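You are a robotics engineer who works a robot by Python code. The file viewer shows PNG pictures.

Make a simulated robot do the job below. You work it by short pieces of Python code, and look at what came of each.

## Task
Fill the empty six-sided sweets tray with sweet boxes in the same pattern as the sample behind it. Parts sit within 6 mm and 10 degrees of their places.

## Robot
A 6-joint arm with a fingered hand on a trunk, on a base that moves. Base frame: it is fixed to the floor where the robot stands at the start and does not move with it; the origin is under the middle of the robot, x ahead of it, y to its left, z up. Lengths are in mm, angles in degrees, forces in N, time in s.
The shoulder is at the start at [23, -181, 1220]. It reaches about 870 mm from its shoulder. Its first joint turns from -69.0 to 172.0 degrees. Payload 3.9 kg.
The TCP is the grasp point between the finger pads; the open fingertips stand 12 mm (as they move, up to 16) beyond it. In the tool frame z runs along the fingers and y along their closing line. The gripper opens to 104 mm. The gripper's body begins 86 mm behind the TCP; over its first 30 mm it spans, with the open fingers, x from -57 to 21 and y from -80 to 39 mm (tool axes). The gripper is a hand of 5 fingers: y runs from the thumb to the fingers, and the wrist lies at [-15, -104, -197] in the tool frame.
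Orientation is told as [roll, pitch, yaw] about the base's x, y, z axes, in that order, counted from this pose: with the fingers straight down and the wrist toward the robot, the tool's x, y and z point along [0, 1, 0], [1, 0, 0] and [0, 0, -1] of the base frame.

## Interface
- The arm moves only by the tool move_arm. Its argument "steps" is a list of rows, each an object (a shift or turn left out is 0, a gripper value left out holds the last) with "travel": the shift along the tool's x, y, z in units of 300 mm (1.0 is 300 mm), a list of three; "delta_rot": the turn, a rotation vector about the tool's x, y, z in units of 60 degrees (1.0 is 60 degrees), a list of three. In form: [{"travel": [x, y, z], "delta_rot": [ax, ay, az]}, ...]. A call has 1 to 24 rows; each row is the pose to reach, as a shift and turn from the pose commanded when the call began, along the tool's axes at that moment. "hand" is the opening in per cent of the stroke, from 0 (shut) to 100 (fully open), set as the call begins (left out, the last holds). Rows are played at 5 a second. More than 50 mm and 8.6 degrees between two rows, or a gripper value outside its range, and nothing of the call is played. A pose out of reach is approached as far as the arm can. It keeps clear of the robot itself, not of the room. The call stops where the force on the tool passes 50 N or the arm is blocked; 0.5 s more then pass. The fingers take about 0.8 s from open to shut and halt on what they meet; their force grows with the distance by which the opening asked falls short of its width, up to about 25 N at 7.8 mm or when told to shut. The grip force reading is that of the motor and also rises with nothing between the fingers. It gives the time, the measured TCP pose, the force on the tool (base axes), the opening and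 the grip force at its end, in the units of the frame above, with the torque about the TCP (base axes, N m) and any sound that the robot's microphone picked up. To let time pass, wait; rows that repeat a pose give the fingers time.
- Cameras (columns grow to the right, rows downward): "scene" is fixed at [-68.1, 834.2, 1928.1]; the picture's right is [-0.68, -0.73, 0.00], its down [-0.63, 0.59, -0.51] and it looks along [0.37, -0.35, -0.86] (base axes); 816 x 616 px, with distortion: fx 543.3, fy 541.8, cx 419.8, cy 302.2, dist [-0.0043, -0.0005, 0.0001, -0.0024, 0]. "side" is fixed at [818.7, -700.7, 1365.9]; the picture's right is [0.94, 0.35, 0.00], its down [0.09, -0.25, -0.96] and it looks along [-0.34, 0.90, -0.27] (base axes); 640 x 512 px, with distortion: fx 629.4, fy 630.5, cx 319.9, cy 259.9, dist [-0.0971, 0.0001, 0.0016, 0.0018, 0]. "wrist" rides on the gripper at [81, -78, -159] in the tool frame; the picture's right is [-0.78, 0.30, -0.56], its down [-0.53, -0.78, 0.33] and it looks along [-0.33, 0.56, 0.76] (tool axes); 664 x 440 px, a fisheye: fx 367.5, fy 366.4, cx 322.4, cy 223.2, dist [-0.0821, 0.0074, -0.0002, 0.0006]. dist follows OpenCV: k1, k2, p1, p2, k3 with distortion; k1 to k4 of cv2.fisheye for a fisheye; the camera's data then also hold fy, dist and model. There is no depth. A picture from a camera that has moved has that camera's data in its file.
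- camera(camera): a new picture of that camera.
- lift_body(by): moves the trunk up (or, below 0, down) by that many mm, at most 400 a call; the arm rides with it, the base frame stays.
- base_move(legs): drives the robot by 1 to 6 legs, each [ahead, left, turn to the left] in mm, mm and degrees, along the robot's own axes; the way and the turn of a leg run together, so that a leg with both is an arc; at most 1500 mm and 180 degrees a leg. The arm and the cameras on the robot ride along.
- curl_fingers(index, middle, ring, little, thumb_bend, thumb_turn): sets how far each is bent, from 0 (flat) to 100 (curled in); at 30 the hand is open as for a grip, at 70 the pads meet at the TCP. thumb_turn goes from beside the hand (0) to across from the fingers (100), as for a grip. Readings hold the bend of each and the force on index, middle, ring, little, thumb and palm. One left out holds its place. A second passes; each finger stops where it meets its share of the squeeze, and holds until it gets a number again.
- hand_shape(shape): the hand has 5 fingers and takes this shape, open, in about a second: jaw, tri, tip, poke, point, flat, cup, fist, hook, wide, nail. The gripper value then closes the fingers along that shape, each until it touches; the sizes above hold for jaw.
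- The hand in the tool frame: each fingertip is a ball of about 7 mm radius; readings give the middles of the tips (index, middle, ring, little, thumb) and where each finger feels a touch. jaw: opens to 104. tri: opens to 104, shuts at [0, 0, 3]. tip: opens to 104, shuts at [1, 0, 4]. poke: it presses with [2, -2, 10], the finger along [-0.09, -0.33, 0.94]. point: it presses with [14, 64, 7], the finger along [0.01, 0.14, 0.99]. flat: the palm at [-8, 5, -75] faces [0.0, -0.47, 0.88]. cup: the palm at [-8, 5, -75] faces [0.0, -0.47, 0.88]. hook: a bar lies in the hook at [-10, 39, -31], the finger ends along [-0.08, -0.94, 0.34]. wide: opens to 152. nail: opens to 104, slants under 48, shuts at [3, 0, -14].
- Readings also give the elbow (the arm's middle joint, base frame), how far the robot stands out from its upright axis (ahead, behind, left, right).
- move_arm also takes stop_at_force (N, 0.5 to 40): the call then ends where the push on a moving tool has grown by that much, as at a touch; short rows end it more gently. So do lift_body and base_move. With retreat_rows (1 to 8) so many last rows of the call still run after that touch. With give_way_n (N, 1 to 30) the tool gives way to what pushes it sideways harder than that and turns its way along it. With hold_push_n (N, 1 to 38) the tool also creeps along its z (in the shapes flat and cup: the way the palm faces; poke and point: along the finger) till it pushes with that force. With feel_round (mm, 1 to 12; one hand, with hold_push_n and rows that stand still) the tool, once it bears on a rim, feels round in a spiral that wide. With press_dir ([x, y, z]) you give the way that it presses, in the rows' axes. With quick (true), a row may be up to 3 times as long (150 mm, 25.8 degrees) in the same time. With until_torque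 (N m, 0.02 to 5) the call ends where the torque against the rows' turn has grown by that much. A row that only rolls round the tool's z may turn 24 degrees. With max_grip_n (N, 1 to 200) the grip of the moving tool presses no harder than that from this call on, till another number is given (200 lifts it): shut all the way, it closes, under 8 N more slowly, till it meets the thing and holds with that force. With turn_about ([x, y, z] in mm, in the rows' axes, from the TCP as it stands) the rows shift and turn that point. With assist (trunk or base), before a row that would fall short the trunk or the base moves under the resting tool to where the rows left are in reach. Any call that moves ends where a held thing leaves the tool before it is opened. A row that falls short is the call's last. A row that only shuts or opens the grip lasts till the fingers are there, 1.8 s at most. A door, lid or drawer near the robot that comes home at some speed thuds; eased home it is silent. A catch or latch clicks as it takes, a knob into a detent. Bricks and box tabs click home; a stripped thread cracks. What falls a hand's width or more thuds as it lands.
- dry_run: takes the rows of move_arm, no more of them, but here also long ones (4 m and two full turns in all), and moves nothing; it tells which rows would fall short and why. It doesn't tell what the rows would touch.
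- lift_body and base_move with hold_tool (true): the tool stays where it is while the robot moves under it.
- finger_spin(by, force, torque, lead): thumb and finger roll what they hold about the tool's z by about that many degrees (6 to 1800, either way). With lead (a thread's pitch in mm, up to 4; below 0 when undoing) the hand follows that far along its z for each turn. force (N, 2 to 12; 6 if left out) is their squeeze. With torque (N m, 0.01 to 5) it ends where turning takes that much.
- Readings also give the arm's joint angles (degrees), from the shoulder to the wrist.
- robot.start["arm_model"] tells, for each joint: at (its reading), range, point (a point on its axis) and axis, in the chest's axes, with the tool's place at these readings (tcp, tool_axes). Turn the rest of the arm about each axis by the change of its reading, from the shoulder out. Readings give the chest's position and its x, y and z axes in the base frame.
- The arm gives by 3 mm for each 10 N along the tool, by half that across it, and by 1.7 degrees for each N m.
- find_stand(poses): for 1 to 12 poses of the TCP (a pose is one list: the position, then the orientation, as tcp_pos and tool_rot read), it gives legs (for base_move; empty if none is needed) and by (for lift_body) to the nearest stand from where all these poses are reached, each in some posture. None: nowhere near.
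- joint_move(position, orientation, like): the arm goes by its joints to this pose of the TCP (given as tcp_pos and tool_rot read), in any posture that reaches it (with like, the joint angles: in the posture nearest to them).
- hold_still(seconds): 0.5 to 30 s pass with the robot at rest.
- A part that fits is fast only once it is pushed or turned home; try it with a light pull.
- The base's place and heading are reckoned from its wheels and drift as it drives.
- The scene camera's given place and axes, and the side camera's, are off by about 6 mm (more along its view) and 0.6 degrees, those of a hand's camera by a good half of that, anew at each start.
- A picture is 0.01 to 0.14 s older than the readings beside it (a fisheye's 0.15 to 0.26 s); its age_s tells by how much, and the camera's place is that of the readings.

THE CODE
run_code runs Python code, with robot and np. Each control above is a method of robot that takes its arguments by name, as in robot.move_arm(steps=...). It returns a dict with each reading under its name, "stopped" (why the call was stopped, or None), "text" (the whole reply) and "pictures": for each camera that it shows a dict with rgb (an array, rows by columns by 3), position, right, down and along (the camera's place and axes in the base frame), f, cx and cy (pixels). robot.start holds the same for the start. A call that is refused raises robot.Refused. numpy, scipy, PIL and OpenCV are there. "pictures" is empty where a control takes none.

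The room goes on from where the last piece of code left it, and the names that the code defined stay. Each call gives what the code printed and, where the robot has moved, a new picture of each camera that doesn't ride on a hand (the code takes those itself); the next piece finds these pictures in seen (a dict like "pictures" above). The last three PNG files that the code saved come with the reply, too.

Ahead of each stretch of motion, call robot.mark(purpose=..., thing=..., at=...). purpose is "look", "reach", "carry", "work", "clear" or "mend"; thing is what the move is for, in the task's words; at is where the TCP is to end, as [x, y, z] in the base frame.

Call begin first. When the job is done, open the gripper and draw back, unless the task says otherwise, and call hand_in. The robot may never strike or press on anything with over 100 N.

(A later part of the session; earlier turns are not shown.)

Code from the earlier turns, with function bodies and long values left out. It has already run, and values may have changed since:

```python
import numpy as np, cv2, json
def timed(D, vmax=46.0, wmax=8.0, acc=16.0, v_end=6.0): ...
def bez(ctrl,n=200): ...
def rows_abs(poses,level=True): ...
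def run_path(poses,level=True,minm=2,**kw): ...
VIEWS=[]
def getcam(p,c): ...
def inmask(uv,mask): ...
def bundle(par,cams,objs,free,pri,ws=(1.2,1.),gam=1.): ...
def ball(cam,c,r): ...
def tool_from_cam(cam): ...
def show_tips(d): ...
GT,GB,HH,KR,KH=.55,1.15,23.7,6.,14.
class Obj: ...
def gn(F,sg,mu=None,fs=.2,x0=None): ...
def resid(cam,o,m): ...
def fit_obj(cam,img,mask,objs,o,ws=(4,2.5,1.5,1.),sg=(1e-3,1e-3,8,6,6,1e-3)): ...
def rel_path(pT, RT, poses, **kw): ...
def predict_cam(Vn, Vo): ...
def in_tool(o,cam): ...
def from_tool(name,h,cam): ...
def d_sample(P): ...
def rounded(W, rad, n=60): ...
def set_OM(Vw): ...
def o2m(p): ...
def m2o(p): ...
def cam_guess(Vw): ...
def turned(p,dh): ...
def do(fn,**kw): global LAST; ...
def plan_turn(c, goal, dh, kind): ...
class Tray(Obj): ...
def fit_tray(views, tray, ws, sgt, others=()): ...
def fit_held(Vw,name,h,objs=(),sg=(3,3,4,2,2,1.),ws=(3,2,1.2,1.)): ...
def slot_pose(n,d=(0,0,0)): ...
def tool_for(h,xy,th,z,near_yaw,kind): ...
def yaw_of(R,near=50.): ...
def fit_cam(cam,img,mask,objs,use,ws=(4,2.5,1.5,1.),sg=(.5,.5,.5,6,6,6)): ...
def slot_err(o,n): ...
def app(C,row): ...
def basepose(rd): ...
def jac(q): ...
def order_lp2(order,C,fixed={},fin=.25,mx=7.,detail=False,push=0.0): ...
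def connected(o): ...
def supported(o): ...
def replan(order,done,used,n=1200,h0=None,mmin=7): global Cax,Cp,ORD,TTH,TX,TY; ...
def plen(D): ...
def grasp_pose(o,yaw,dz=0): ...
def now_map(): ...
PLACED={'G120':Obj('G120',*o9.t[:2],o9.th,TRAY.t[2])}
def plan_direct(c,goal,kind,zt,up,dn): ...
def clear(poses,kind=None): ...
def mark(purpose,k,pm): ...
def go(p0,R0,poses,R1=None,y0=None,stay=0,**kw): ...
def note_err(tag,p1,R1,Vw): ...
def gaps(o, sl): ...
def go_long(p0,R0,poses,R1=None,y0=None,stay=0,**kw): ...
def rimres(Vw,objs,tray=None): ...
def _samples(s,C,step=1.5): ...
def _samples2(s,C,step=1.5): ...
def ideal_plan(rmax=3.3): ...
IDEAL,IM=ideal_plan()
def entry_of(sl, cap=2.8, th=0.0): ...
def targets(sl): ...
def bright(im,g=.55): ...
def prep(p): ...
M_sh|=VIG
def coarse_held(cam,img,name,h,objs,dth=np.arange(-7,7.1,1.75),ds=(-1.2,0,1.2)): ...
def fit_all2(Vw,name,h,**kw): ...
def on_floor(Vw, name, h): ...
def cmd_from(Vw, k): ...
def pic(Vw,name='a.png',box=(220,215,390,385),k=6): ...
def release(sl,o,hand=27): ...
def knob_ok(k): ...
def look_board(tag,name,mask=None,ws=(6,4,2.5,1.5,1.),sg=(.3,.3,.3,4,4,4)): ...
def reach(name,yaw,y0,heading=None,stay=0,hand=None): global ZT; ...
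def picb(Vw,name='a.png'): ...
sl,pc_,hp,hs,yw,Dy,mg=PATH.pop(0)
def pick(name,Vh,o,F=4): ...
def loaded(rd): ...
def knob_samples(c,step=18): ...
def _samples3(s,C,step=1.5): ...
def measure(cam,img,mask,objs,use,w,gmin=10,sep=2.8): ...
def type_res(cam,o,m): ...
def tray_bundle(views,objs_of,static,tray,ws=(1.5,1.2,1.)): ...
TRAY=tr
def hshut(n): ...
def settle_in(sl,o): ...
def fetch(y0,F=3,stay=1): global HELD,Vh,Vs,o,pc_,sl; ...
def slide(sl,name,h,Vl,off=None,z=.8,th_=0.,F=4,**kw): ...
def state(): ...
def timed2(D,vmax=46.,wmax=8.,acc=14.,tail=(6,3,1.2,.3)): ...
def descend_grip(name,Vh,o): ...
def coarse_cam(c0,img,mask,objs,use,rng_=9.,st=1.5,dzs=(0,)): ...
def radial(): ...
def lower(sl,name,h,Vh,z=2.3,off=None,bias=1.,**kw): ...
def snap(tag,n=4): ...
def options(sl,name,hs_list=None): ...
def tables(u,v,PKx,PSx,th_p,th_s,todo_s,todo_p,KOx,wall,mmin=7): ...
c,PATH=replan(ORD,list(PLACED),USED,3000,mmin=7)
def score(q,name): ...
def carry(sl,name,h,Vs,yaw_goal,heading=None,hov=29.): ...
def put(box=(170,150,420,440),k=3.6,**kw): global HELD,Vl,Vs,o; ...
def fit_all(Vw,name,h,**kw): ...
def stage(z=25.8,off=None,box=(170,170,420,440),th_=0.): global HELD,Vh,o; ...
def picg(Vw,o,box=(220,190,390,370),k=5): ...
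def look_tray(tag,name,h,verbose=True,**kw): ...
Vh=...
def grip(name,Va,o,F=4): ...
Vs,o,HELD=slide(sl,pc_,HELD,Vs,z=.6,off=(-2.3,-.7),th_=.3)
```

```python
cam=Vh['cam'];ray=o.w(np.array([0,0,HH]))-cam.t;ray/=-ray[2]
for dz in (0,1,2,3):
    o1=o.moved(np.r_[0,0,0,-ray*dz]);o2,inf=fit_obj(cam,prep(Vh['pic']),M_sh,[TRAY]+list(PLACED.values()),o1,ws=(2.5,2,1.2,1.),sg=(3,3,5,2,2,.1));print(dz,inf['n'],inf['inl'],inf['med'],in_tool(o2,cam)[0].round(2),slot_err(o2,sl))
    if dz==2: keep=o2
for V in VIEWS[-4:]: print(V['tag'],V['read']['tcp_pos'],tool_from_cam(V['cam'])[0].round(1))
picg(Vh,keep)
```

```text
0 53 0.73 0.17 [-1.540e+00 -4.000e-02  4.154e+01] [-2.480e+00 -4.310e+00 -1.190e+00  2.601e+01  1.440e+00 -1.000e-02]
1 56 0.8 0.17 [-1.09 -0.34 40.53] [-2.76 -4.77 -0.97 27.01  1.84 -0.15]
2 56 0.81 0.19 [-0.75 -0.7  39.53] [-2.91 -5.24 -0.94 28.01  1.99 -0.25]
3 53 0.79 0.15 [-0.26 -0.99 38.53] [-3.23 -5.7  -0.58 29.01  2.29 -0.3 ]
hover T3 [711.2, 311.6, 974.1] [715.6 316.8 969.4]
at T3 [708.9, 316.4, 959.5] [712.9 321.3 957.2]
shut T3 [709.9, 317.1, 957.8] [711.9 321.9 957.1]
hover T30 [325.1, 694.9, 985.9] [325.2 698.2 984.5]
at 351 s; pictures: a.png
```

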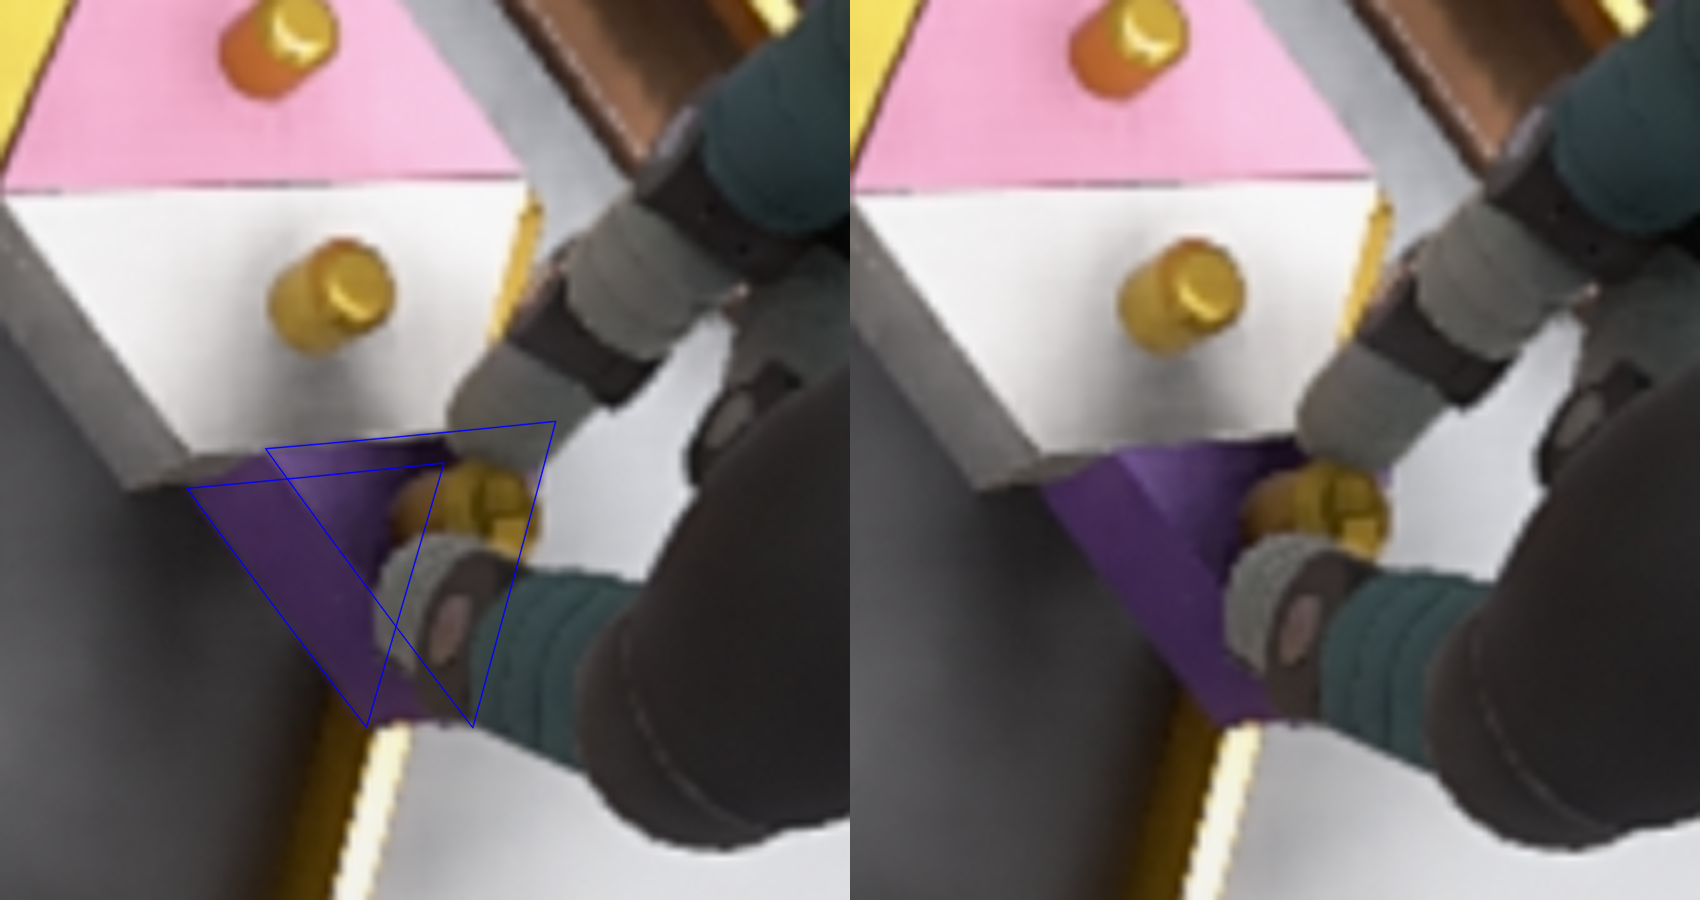

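```python
o=keep;Vh['held']=o;HELD=in_tool(o,Vh['cam']);put()
```

```text
entry [-1.8 -2.3] margin 3.64
{'stopped': None, 'time_s': 352.6, 'ft_force': [0.1, 0.1, -0.2], 'finger forces': [2.8, 0.0, 0.1, 0.0, 2.7, 0.0]}
 [low T30] score 0.88 cam [-0.16 -0.27  0.    0.28 -1.07 -0.82] sd [0.26 0.23 0.13] rim (131, 0.9) moved [('T270', [-0.1, 0.3, -0.2])] poor {'T210': (29, 0.69), 'R150': (19, 0.63)}
   held (52, 0.77) [-0.54 -0.32  0.2  -0.01  0.37  0.  ] sd [1.03 0.44 0.66 0.11 0.23 0.1 ]
 err low [ 0.39 -1.03 -0.06  0.04 -0.17  0.06]
   at [-1.51 -1.24  0.26  2.24 -0.62 -0.32] {'rim30': array([3.1, 3.2]), 'W60': 3.4}
{'stopped': None, 'time_s': 353.6, 'ft_force': [0.5, -0.8, 0.3], 'finger forces': [2.8, 0.0, 0.0, 0.0, 2.6, 0.0]}
 [home T30] score 0.88 cam [-0.13 -0.06 -0.04 -0.73 -0.1  -1.37] sd [0.31 0.28 0.16] rim (122, 0.89) moved [('G240', [0.2, 0.1, -0.3]), ('T270', [0.0, 0.2, -0.2]), ('P300', [0.5, -0.0, 0.7])] poor {'R150': (19, 0.63), 'R270': (21, 0.62)}
   held (52, 0.79) [ 1.02  1.35 -0.46 -0.38 -0.06  0.01] sd [1.   0.41 0.59 0.12 0.24 0.1 ]
 err slide [ 0.4   0.06 -0.18 -0.16 -0.01  0.28]
   at [-1.17  2.81 -0.18  0.64  1.22  1.02] want [-0.7  3.2] {'rim30': array([0.3, 0.4]), 'W60': 1.8}
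{'G120': [-0.9, 0.8, -0.0], 'T150': [-0.6, 1.5, -0.1], 'T90': [-1.6, 0.7, 1.0], 'W180': [-0.9, 1.5, -0.2], 'P180': [-1.0, 2.1, 0.4], 'T210': [-2.6, 2.4, 0.9], 'R150': [-2.0, 1.6, 0.6], 'Y90': [-1.9, 0.5, 0.1], 'P60': [-2.3, 0.8, 0.5], 'W60': [-2.7, 1.4, 0.0], 'Y210': [-1.4, 1.8, 0.0], 'G240': [-1.3, 3.0, 0.6], 'T270': [-2.2, 0.4, 1.1], 'R270': [-2.1, 2.4, -0.2], 'W300': [-3.8, -0.0, 2.0], 'P300': [-4.1, -1.2, 1.6], 'T330': [-1.6, -1.6, -0.1]}
at 354 s; pictures: scene, side, a.png
```

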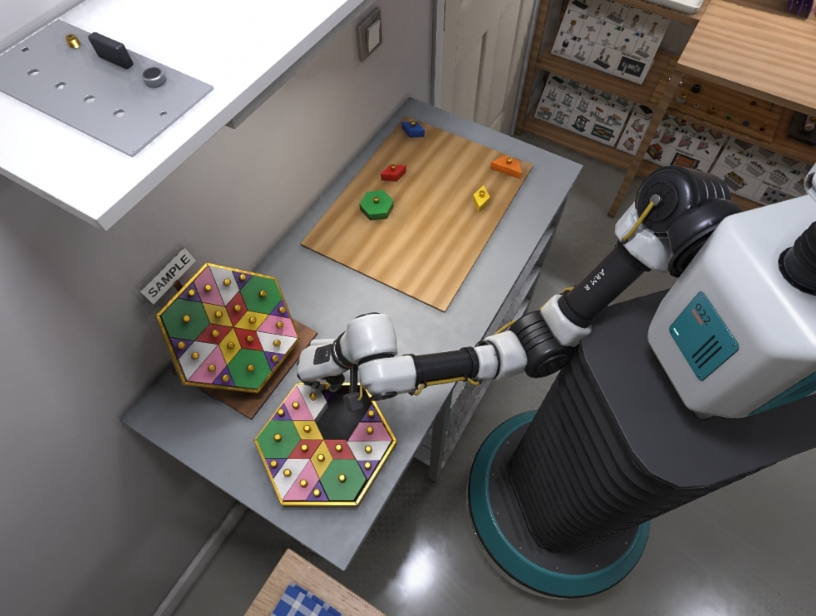

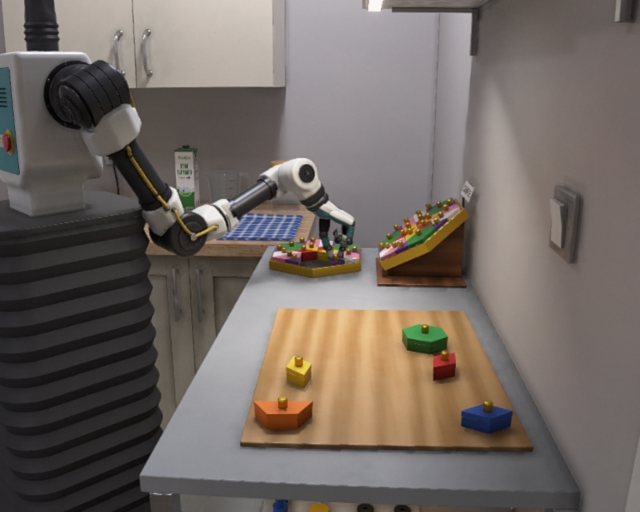

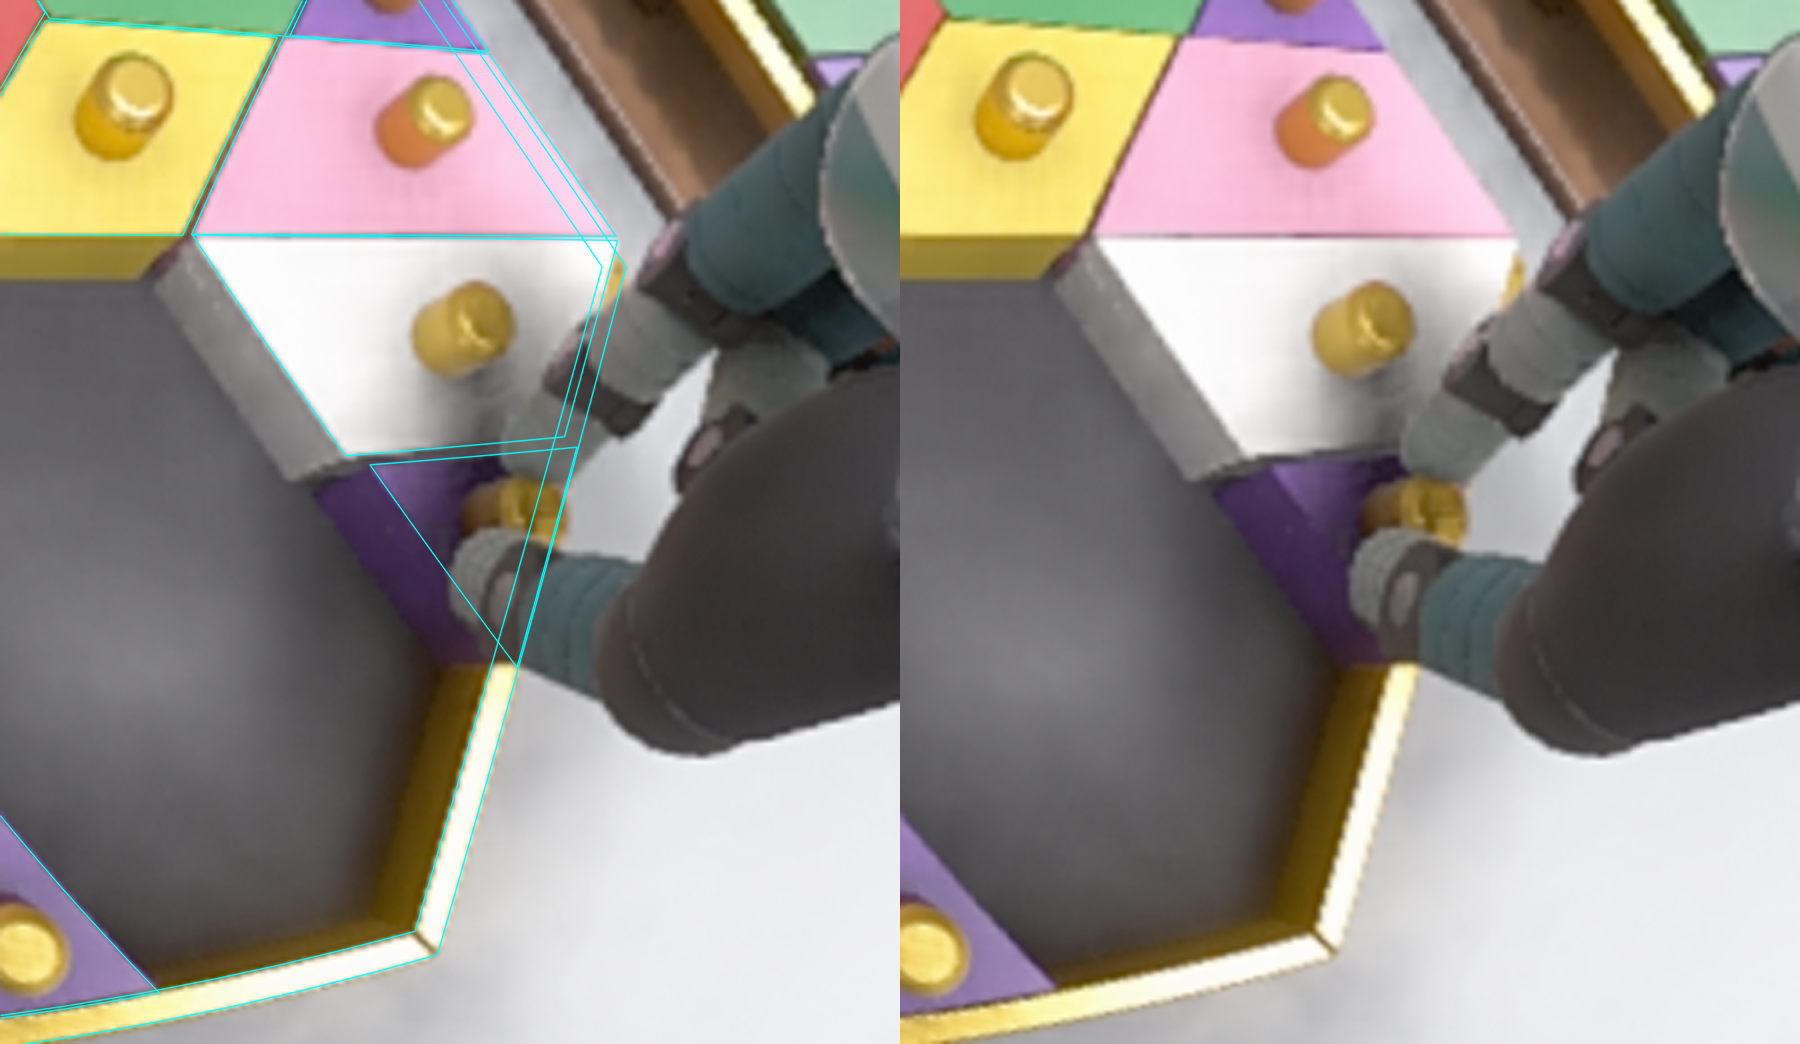

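```python
IDEAL['Y330']=np.array([-1.2,-2.1]);settle_in(sl,o);print(PATH[0]);fetch(Vs['yaw'])
```

```text
('Y330', 'Y1', np.float64(32.0), np.float64(56.0), np.float64(10.0), np.float64(132.0), np.float64(9.0))
== Y330 Y1 32.0 56.0 10.0 132.0
{'stopped': None, 'time_s': 361.3, 'robot x, y, heading': [-125.0, 278.1, 32.0], 'joint angles': [-7.9, 51.0, 0.0, 112.4, 26.2, -68.4, 42.9]}
 [hover Y1] cam [-0.09  0.04 -0.03 -0.55 -0.74  0.42] [0.27 0.4  0.09] 0.93 4 box 102 0.96 [ 0.33 -0.18 -0.45]
 err hover [ 1.77  1.81  1.18 -0.13  0.02 -0.1 ]
{'stopped': None, 'time_s': 362.7, 'ft_force': [-0.5, -0.6, -0.5]}
 [at Y1] cam [-0.03  0.04 -0.06  0.14 -0.34 -0.4 ] [0.28 0.64 0.16] 0.89 3 box 119 0.94 [-0.38  0.04  0.28]
 err down [ 0.52 -0.15 -0.6  -0.14  0.05 -0.02]
 rest (tool axes) [ 0.51 -0.39 -0.3 ] 
None 364.1 3.7 [4.5, 0.1, 0.0, 0.1, 4.7, 0.0] [[0.3, 5.0, 4.2], None, None, None, [0.5, -8.1, 3.1]] [-0.1, 0.2, 1.0]
 [shut Y1] cam [ 0.01  0.02 -0.09 -0.63 -0.49  0.64] [0.27 0.61 0.15] 0.88 3 box 69 0.81 [ 2.57 -0.31 -1.56]
 err shut [ 0.37  0.7  -0.25 -0.01  0.01 -0.07]
 in tool [-1.31 -2.29 37.86] by reading 38.4
 targets {'final': array([-1.2, -2.1]), 'entry': array([1.4, 1.5]), 'margin': np.float64(3.6)}
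{'stopped': None, 'time_s': 371.9, 'finger forces': [4.4, 0.1, 0.1, 0.0, 4.4, 0.0], 'joint angles': [46.1, -7.7, 0.0, 64.3, 30.9, -99.8, -69.5]}
 [hover Y330] score 0.89 cam [-0.03 -0.47  0.12 -2.3  -3.41 -0.99] sd [0.36 0.37 0.13] rim (192, 0.79) moved [('T270', [0.6, -0.3, 0.3]), ('P300', [-0.1, 0.3, -0.5]), ('T330', [0.2, 0.1, 0.6]), ('T30', [0.0, -0.2, 0.3])] poor {}
   held (94, 0.77) [ 1.61 -0.66 -0.84 -0.92 -0.97 -0.03] sd [0.38 0.4  0.18 0.06 0.14 0.2 ]
 err hover [-0.09 -1.72 -0.72  0.52 -0.3  -0.23]
   at [ 2.87  0.49 -1.06 28.28  1.74 -1.55] {'R270': 4.6, 'P300': 1.7, 'T330': 2.1}
at 372 s; pictures: scene, side, a.png
```

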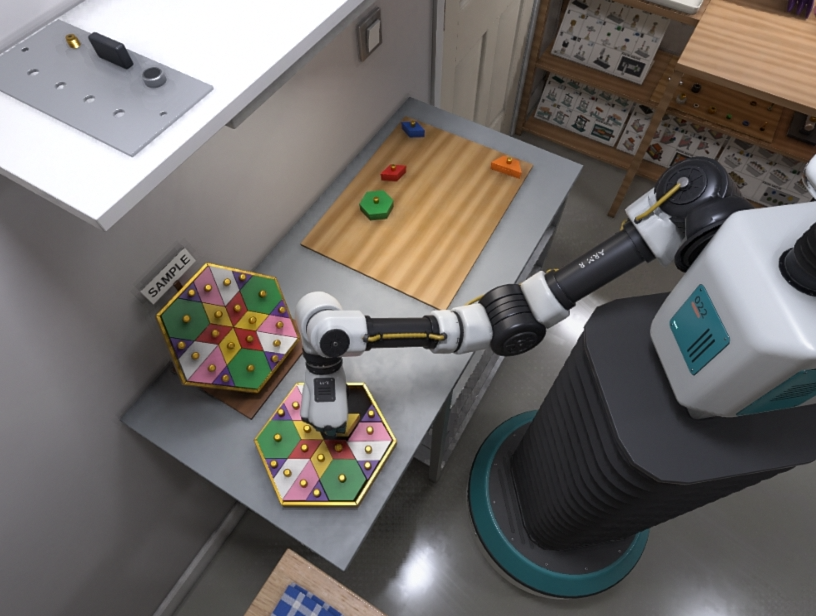

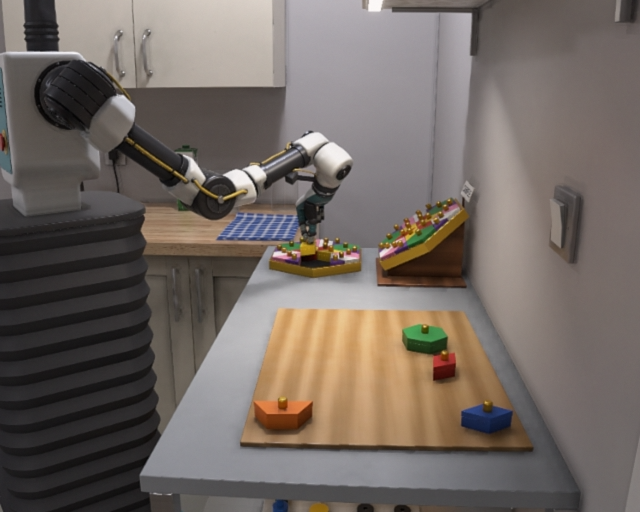

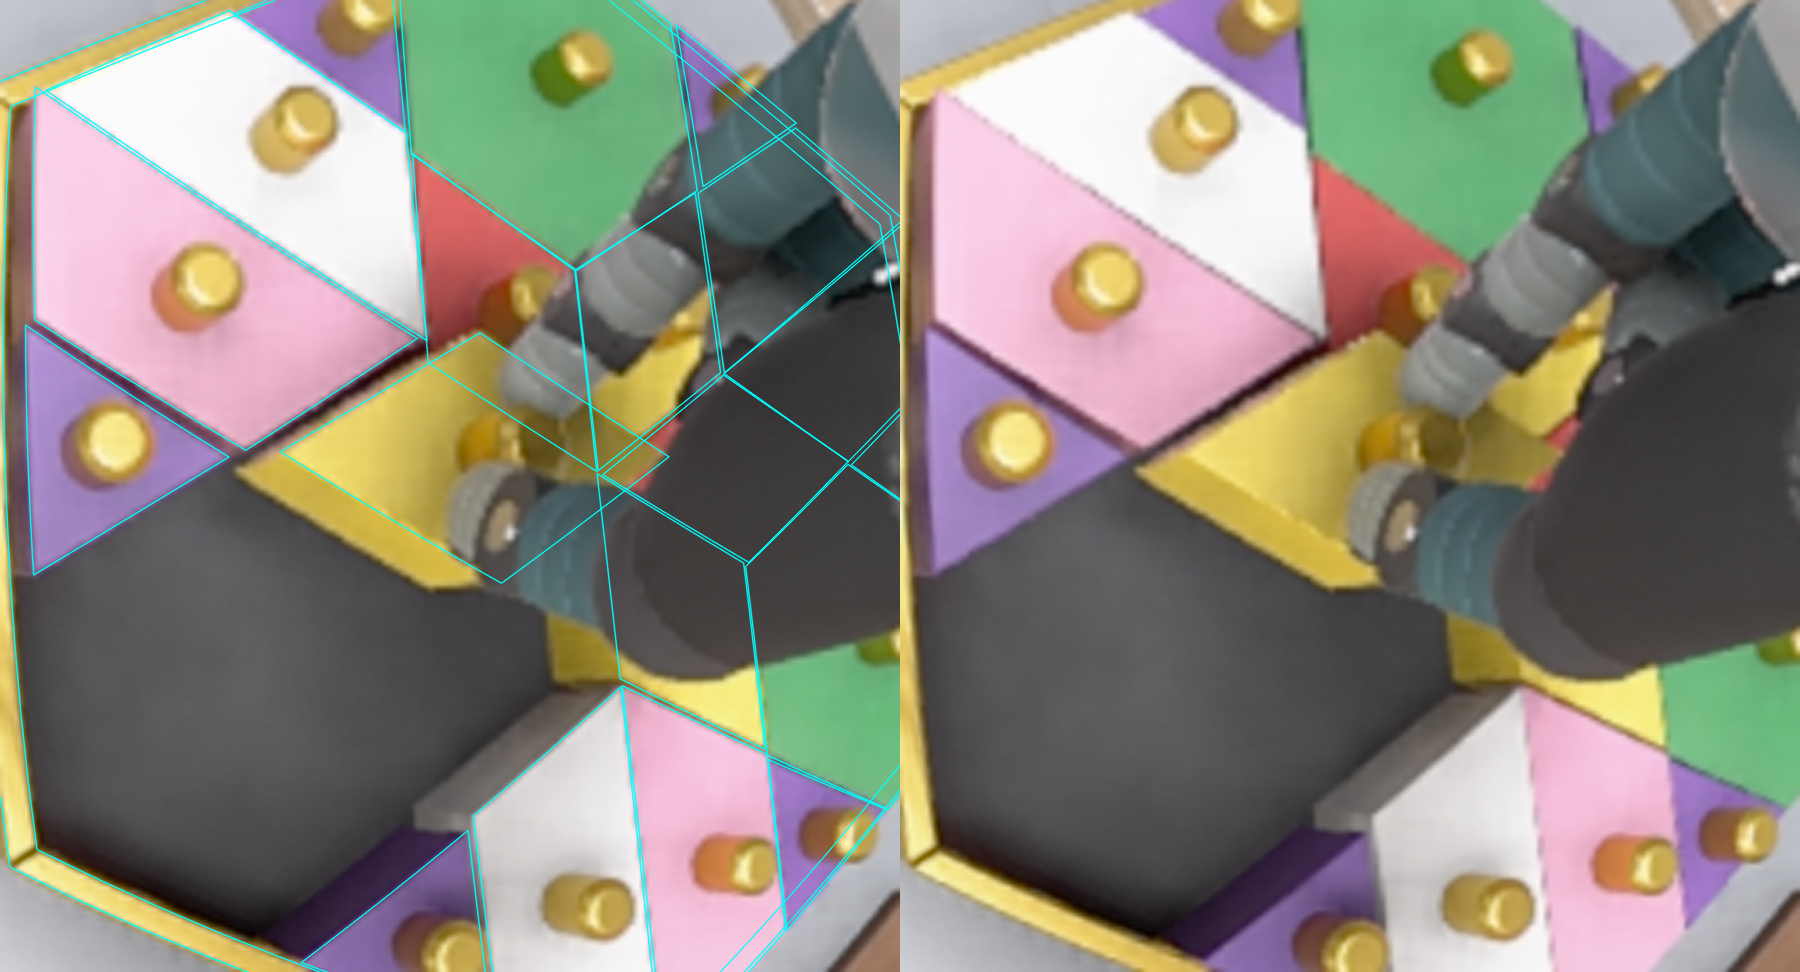

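```python
put()
```

```text
entry [1.3 1.7] margin 3.63
{'stopped': None, 'time_s': 374.1, 'ft_force': [0.1, 0.0, -0.1], 'finger forces': [4.6, 0.0, 0.0, 0.0, 4.6, 0.0]}
 [low Y330] score 0.91 cam [ 0.05 -0.25  0.27  0.1  -1.21  0.85] sd [0.32 0.32 0.12] rim (132, 0.89) moved [] poor {}
   held (63, 0.87) [-0.82  0.49  2.42  0.06  0.45  0.  ] sd [0.61 0.59 0.31 0.14 0.17 0.1 ]
 err low [-0.21  0.12  1.04 -0.12  0.04 -0.28]
   at [ 0.41  2.14  2.14  3.35 -0.77  0.76] {'R150': 2.0, 'Y90': 2.5, 'Y210': 2.9, 'R270': 2.0, 'P300': 4.7}
{'stopped': None, 'time_s': 375.1, 'ft_force': [0.6, 0.0, 0.6], 'finger forces': [4.6, 0.0, 0.0, 0.1, 4.6, 0.0]}
 [home Y330] score 0.91 cam [ 0.02 -0.23  0.09 -0.1  -0.24 -0.67] sd [0.37 0.39 0.18] rim (124, 0.9) moved [] poor {}
   held (72, 0.9) [ 0.79 -1.77  0.67  0.09  0.3   0.01] sd [1.07 0.95 0.58 0.29 0.38 0.1 ]
 err slide [-0.45 -1.15  0.7  -0.33  0.06  0.33]
   at [-0.41 -1.99  1.    1.52 -0.04 -1.77] want [-1.2 -2.1] {'Y210': 4.6, 'R270': -0.3, 'W300': 3.9, 'P300': 0.2, 'T330': 0.6}
{'G120': [-1.2, 0.7, 0.4], 'T150': [-0.6, 1.5, -0.1], 'T90': [-1.6, 1.0, 0.7], 'W180': [-0.9, 1.5, -0.2], 'P180': [-1.0, 2.1, 0.4], 'T210': [-2.4, 2.5, 1.0], 'R150': [-2.0, 1.6, 0.6], 'Y90': [-1.9, 0.5, 0.1], 'P60': [-2.3, 1.0, 0.5], 'W60': [-2.7, 1.7, 0.2], 'Y210': [-1.4, 1.8, 0.0], 'G240': [-1.3, 2.9, 0.7], 'T270': [-2.9, 0.1, 2.0], 'R270': [-2.2, 2.4, -0.1], 'W300': [-3.8, -0.0, 1.3], 'P300': [-3.7, -1.0, 1.4], 'T330': [-2.3, -1.3, 0.2], 'T30': [-1.3, 3.3, -0.3]}
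at 375 s; pictures: scene, side, a.png
```

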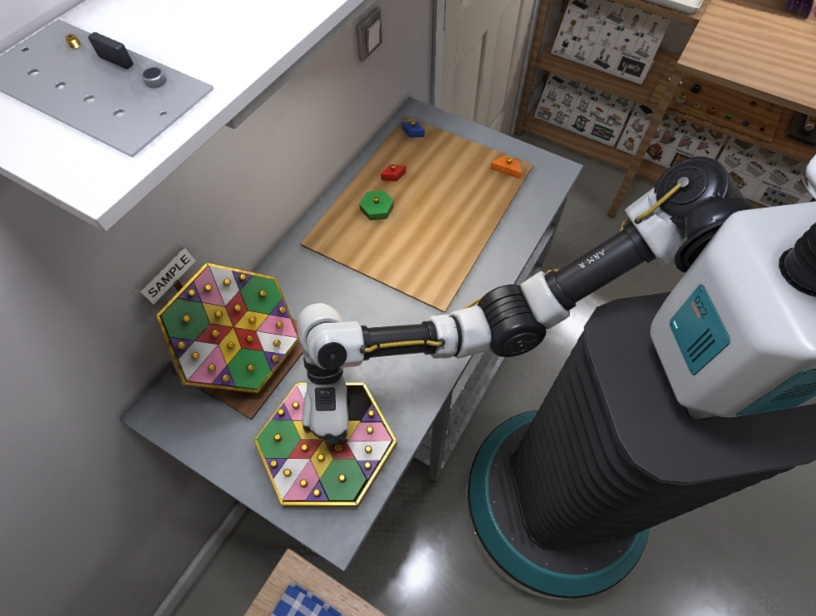

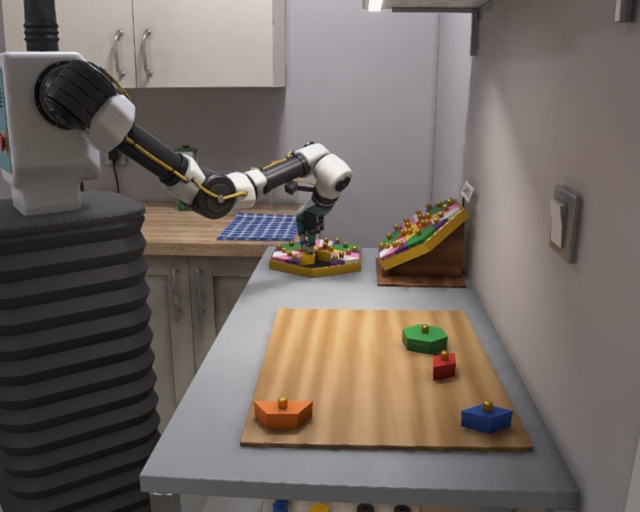

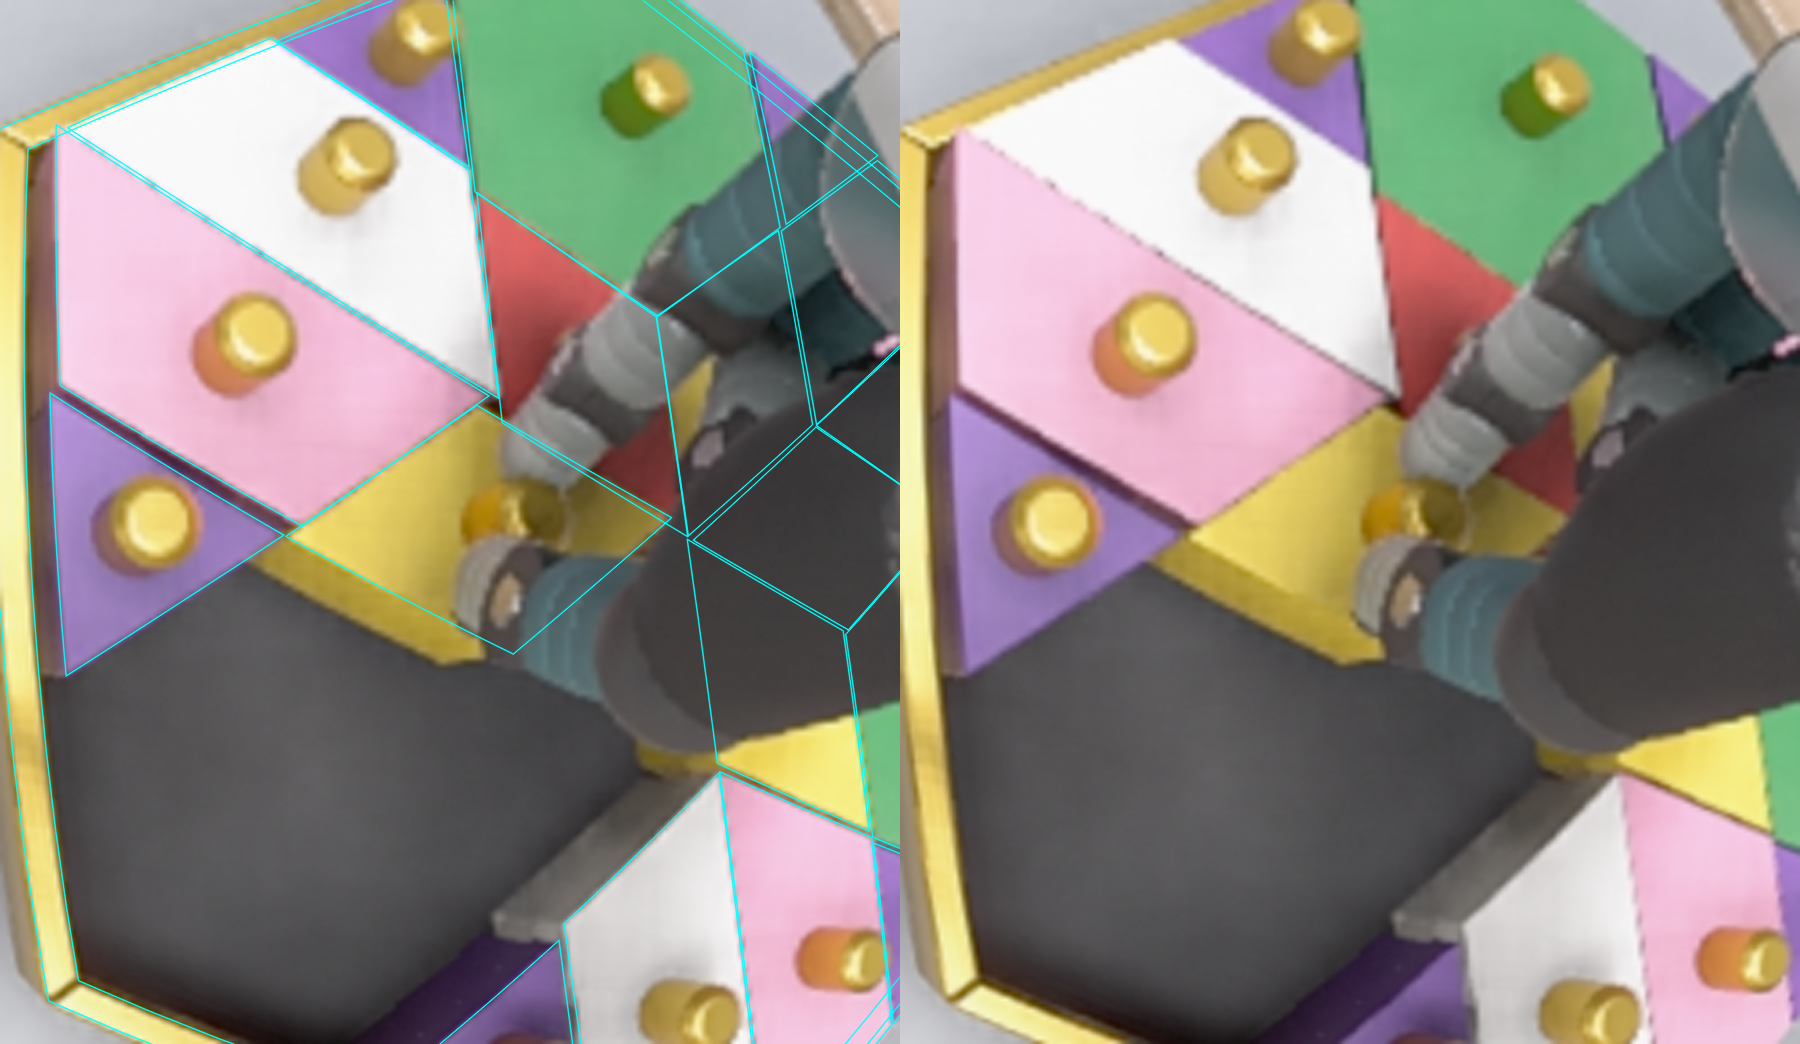

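```python
settle_in(sl,o);print(PATH[0]);fetch(Vs['yaw'])
```

```text
('R30', 'R2', np.float64(56.0), np.float64(56.0), np.float64(40.0), np.float64(66.0), np.float64(8.0))
== R30 R2 56.0 56.0 40.0 66.0
{'stopped': None, 'time_s': 381.3, 'robot x, y, heading': [-126.8, 273.5, 55.7], 'joint angles': [6.8, 66.0, 0.0, 64.2, 71.3, -49.2, -10.0]}
 [hover R2] cam [-0.17 -0.22 -0.19 -0.59 -0.76  1.42] [0.29 0.28 0.1 ] 0.9 2 box 157 0.93 [ 0.2  -0.04 -0.11]
 err hover [ 1.54  1.38 -0.79  0.47 -0.28 -0.07]
{'stopped': None, 'time_s': 382.6, 'ft_force': [1.4, -0.3, 0.3]}
 [at R2] cam [-0.31 -0.14 -0.09  0.81  2.9  -1.36] [0.26 0.23 0.08] 0.92 2 box 134 0.87 [ 0.1   0.   -0.02]
 err down [-0.34 -1.81 -0.23  0.08  0.27 -0.05]
 rest (tool axes) [1.15 1.41 0.07] 
None 384.0 6.6 [3.3, 0.0, 0.0, 0.0, 3.3, 0.0] [[1.3, 6.6, 4.5], None, None, None, [-0.6, -5.5, 4.0]] [0.1, 0.4, -0.6]
 [shut R2] cam [-0.27 -0.11 -0.16 -0.22  1.22 -0.36] [0.27 0.23 0.08] 0.84 2 box 136 0.85 [0.38 0.21 0.29]
 err shut [-0.06  0.09 -0.32  0.03  0.05 -0.02]
 in tool [ 1.14  0.95 38.16] by reading 37.6
 targets {'final': array([-2. ,  2.5]), 'entry': array([ 1. , -0.3]), 'margin': np.float64(3.0)}
{'stopped': None, 'time_s': 389.2, 'finger forces': [3.3, 0.0, 0.1, 0.0, 3.2, 0.0], 'joint angles': [40.8, -8.3, 0.0, 71.8, 18.8, -86.3, -41.9]}
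 [hover R30] score 0.89 cam [-0.05 -0.02  0.18 -1.67  0.58 -0.6 ] sd [0.38 0.38 0.13] rim (192, 0.92) moved [('W180', [0.1, -0.4, 0.0]), ('P180', [0.1, -0.4, 0.0]), ('R150', [0.0, -0.1, 0.4]), ('Y210', [-0.0, -0.2, 0.4]), ('G240', [-0.2, -0.2, 0.4]), ('T270', [-0.8, 0.0, -0.1]), ('R270', [0.3, -0.3, 0.5])] poor {}
   held (121, 0.88) [-0.78  1.47  0.55  0.36 -0.57  0.01] sd [0.23 0.26 0.23 0.08 0.1  0.18]
 err hover [-2.8   0.64 -1.44 -0.42 -0.1   0.05]
   at [ 0.65 -3.31  0.6  27.57 -0.76  1.65] {'Y90': 4.8, 'R270': 1.9, 'Y330': 0.2}
at 389 s; pictures: scene, side, a.png
```

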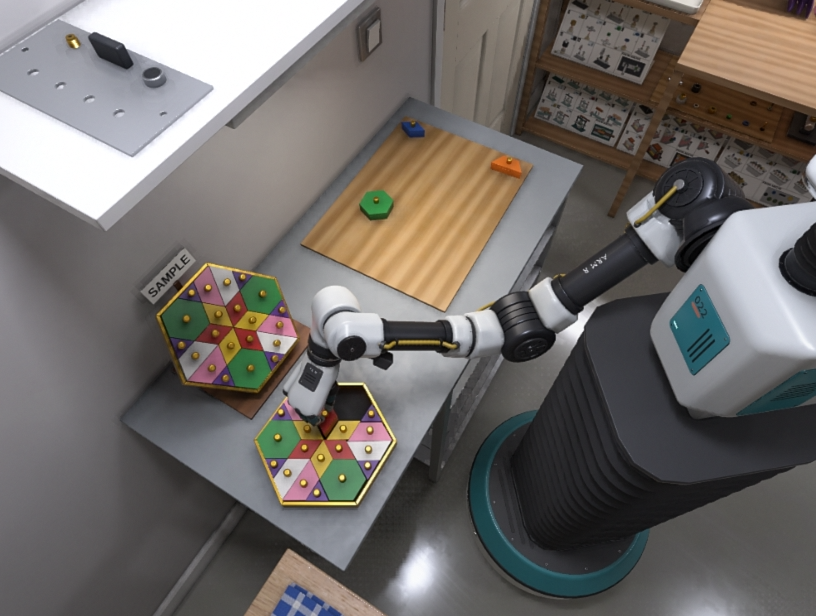

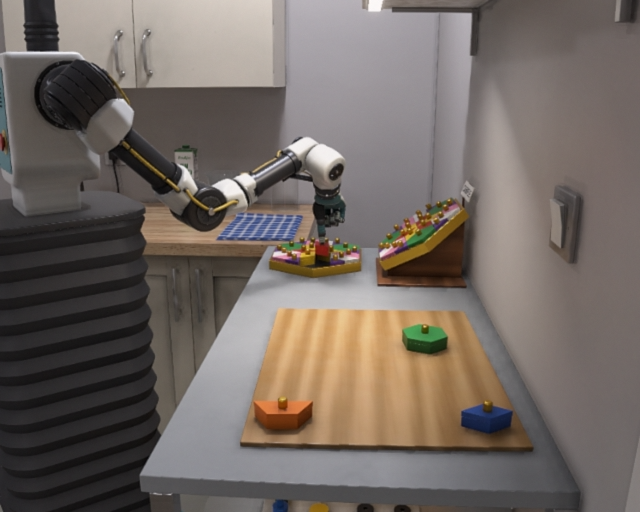

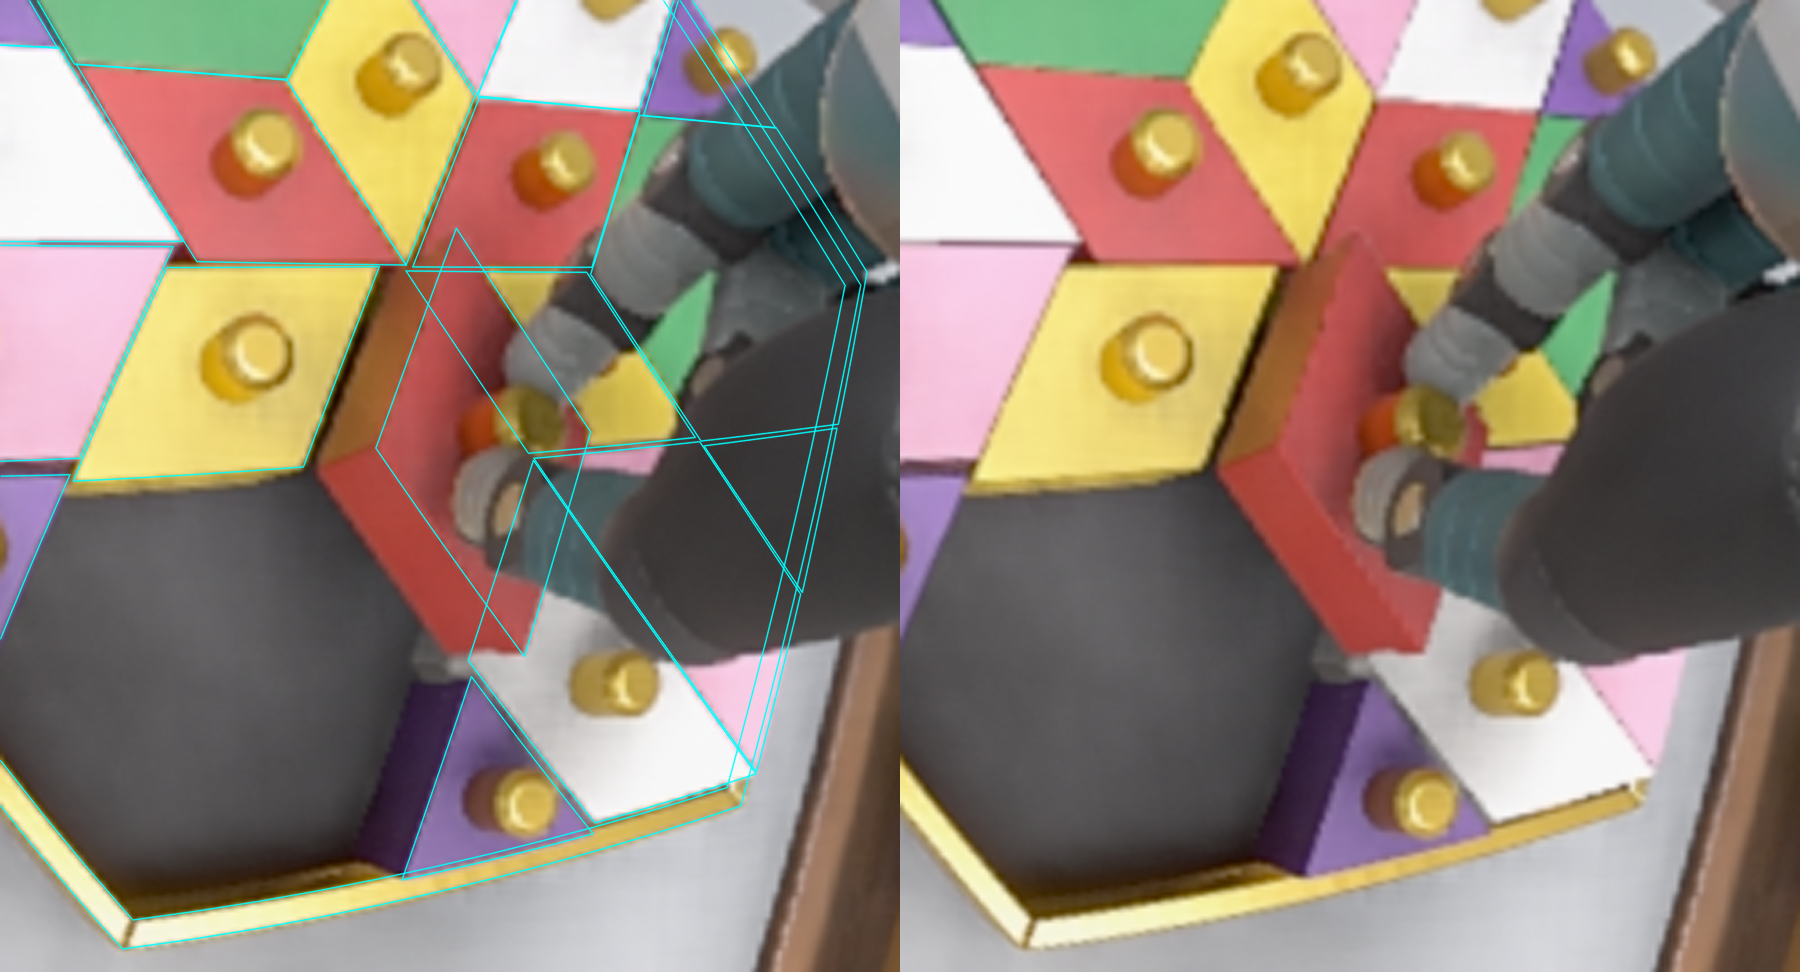

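```python
Vl,o,HELD=lower(sl,pc_,HELD,Vh,off=(2.2,-.4),bias=.5);Vs=Vl
if Vl['ok'] and (not Vl['stopped'] or slot_err(o,sl)[3]<3): Vs,o,HELD=slide(sl,pc_,HELD,Vl,off=(-2.2,2.3),z=.6)
pic(Vs,box=(170,150,420,440),k=3.6);state()
```

```text
entry [ 2.2 -0.4] margin 2.79
{'stopped': None, 'time_s': 391.3, 'ft_force': [0.8, -0.3, -0.4], 'finger forces': [3.2, 0.0, 0.0, 0.0, 3.2, 0.1]}
 [low R30] score 0.87 cam [-0.02 -0.04 -0.06 -0.67 -0.72 -0.03] sd [0.28 0.27 0.09] rim (171, 0.87) moved [('Y90', [0.5, 0.1, 0.5])] poor {'T150': (22, 0.55), 'R150': (19, 0.68)}
   held (103, 0.88) [ 0.06 -0.67 -0.86  0.01  0.15  0.03] sd [0.25 0.45 0.31 0.07 0.08 0.1 ]
 err low [ 1.17 -1.08 -0.62  0.16  0.39  0.16]
   at [ 2.99  0.9  -0.7   1.71  0.13 -0.34] {'Y90': 5.0, 'W60': 1.6, 'T30': 3.8, 'Y330': 3.8}
{'stopped': None, 'time_s': 393.0, 'ft_force': [-0.9, -0.1, 0.2], 'finger forces': [3.5, 0.1, 0.1, 0.0, 3.5, 0.0]}
 [home R30] score 0.86 cam [-0.14 -0.23 -0.12  1.66 -0.37  0.26] sd [0.29 0.3  0.11] rim (176, 0.8) moved [('W180', [-0.0, -0.0, 0.4]), ('P180', [0.3, 0.2, 0.4]), ('R150', [0.0, -0.3, 0.2])] poor {}
   held (90, 0.96) [-0.46  0.4   0.26 -0.19 -0.19 -0.  ] sd [0.23 0.42 0.31 0.08 0.08 0.1 ]
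 err slide [ 0.06  0.37 -0.84  0.33 -0.23 -0.18]
   at [-2.44  2.22  0.07 -0.25 -0.08  0.2 ] want [-2.2  2.3] {'R150': 2.0, 'Y90': -0.1, 'P60': 0.0, 'W60': 0.2, 'Y210': 1.5, 'R270': 2.1, 'T30': 2.0}
{'G120': [-1.2, 0.7, 0.4], 'T150': [-0.6, 1.6, 0.6], 'T90': [-1.6, 1.0, 0.7], 'W180': [-1.6, 1.2, -0.5], 'P180': [-1.7, 2.0, 1.1], 'T210': [-2.9, 2.3, 0.7], 'R150': [-2.7, 1.4, 0.6], 'Y90': [-2.3, 0.8, 0.6], 'P60': [-2.3, 0.7, 0.2], 'W60': [-2.8, 1.5, 0.2], 'Y210': [-2.0, 1.8, 0.0], 'G240': [-1.9, 2.9, 0.4], 'T270': [-2.9, 0.2, 1.6], 'R270': [-2.7, 2.4, 0.5], 'W300': [-3.9, 0.0, 1.6], 'P300': [-3.8, -1.1, 1.3], 'T330': [-2.4, -1.1, 0.1], 'T30': [-1.4, 3.1, -0.2], 'Y330': [-0.1, -2.2, 1.3]}
at 393 s; pictures: scene, side, a.png
```

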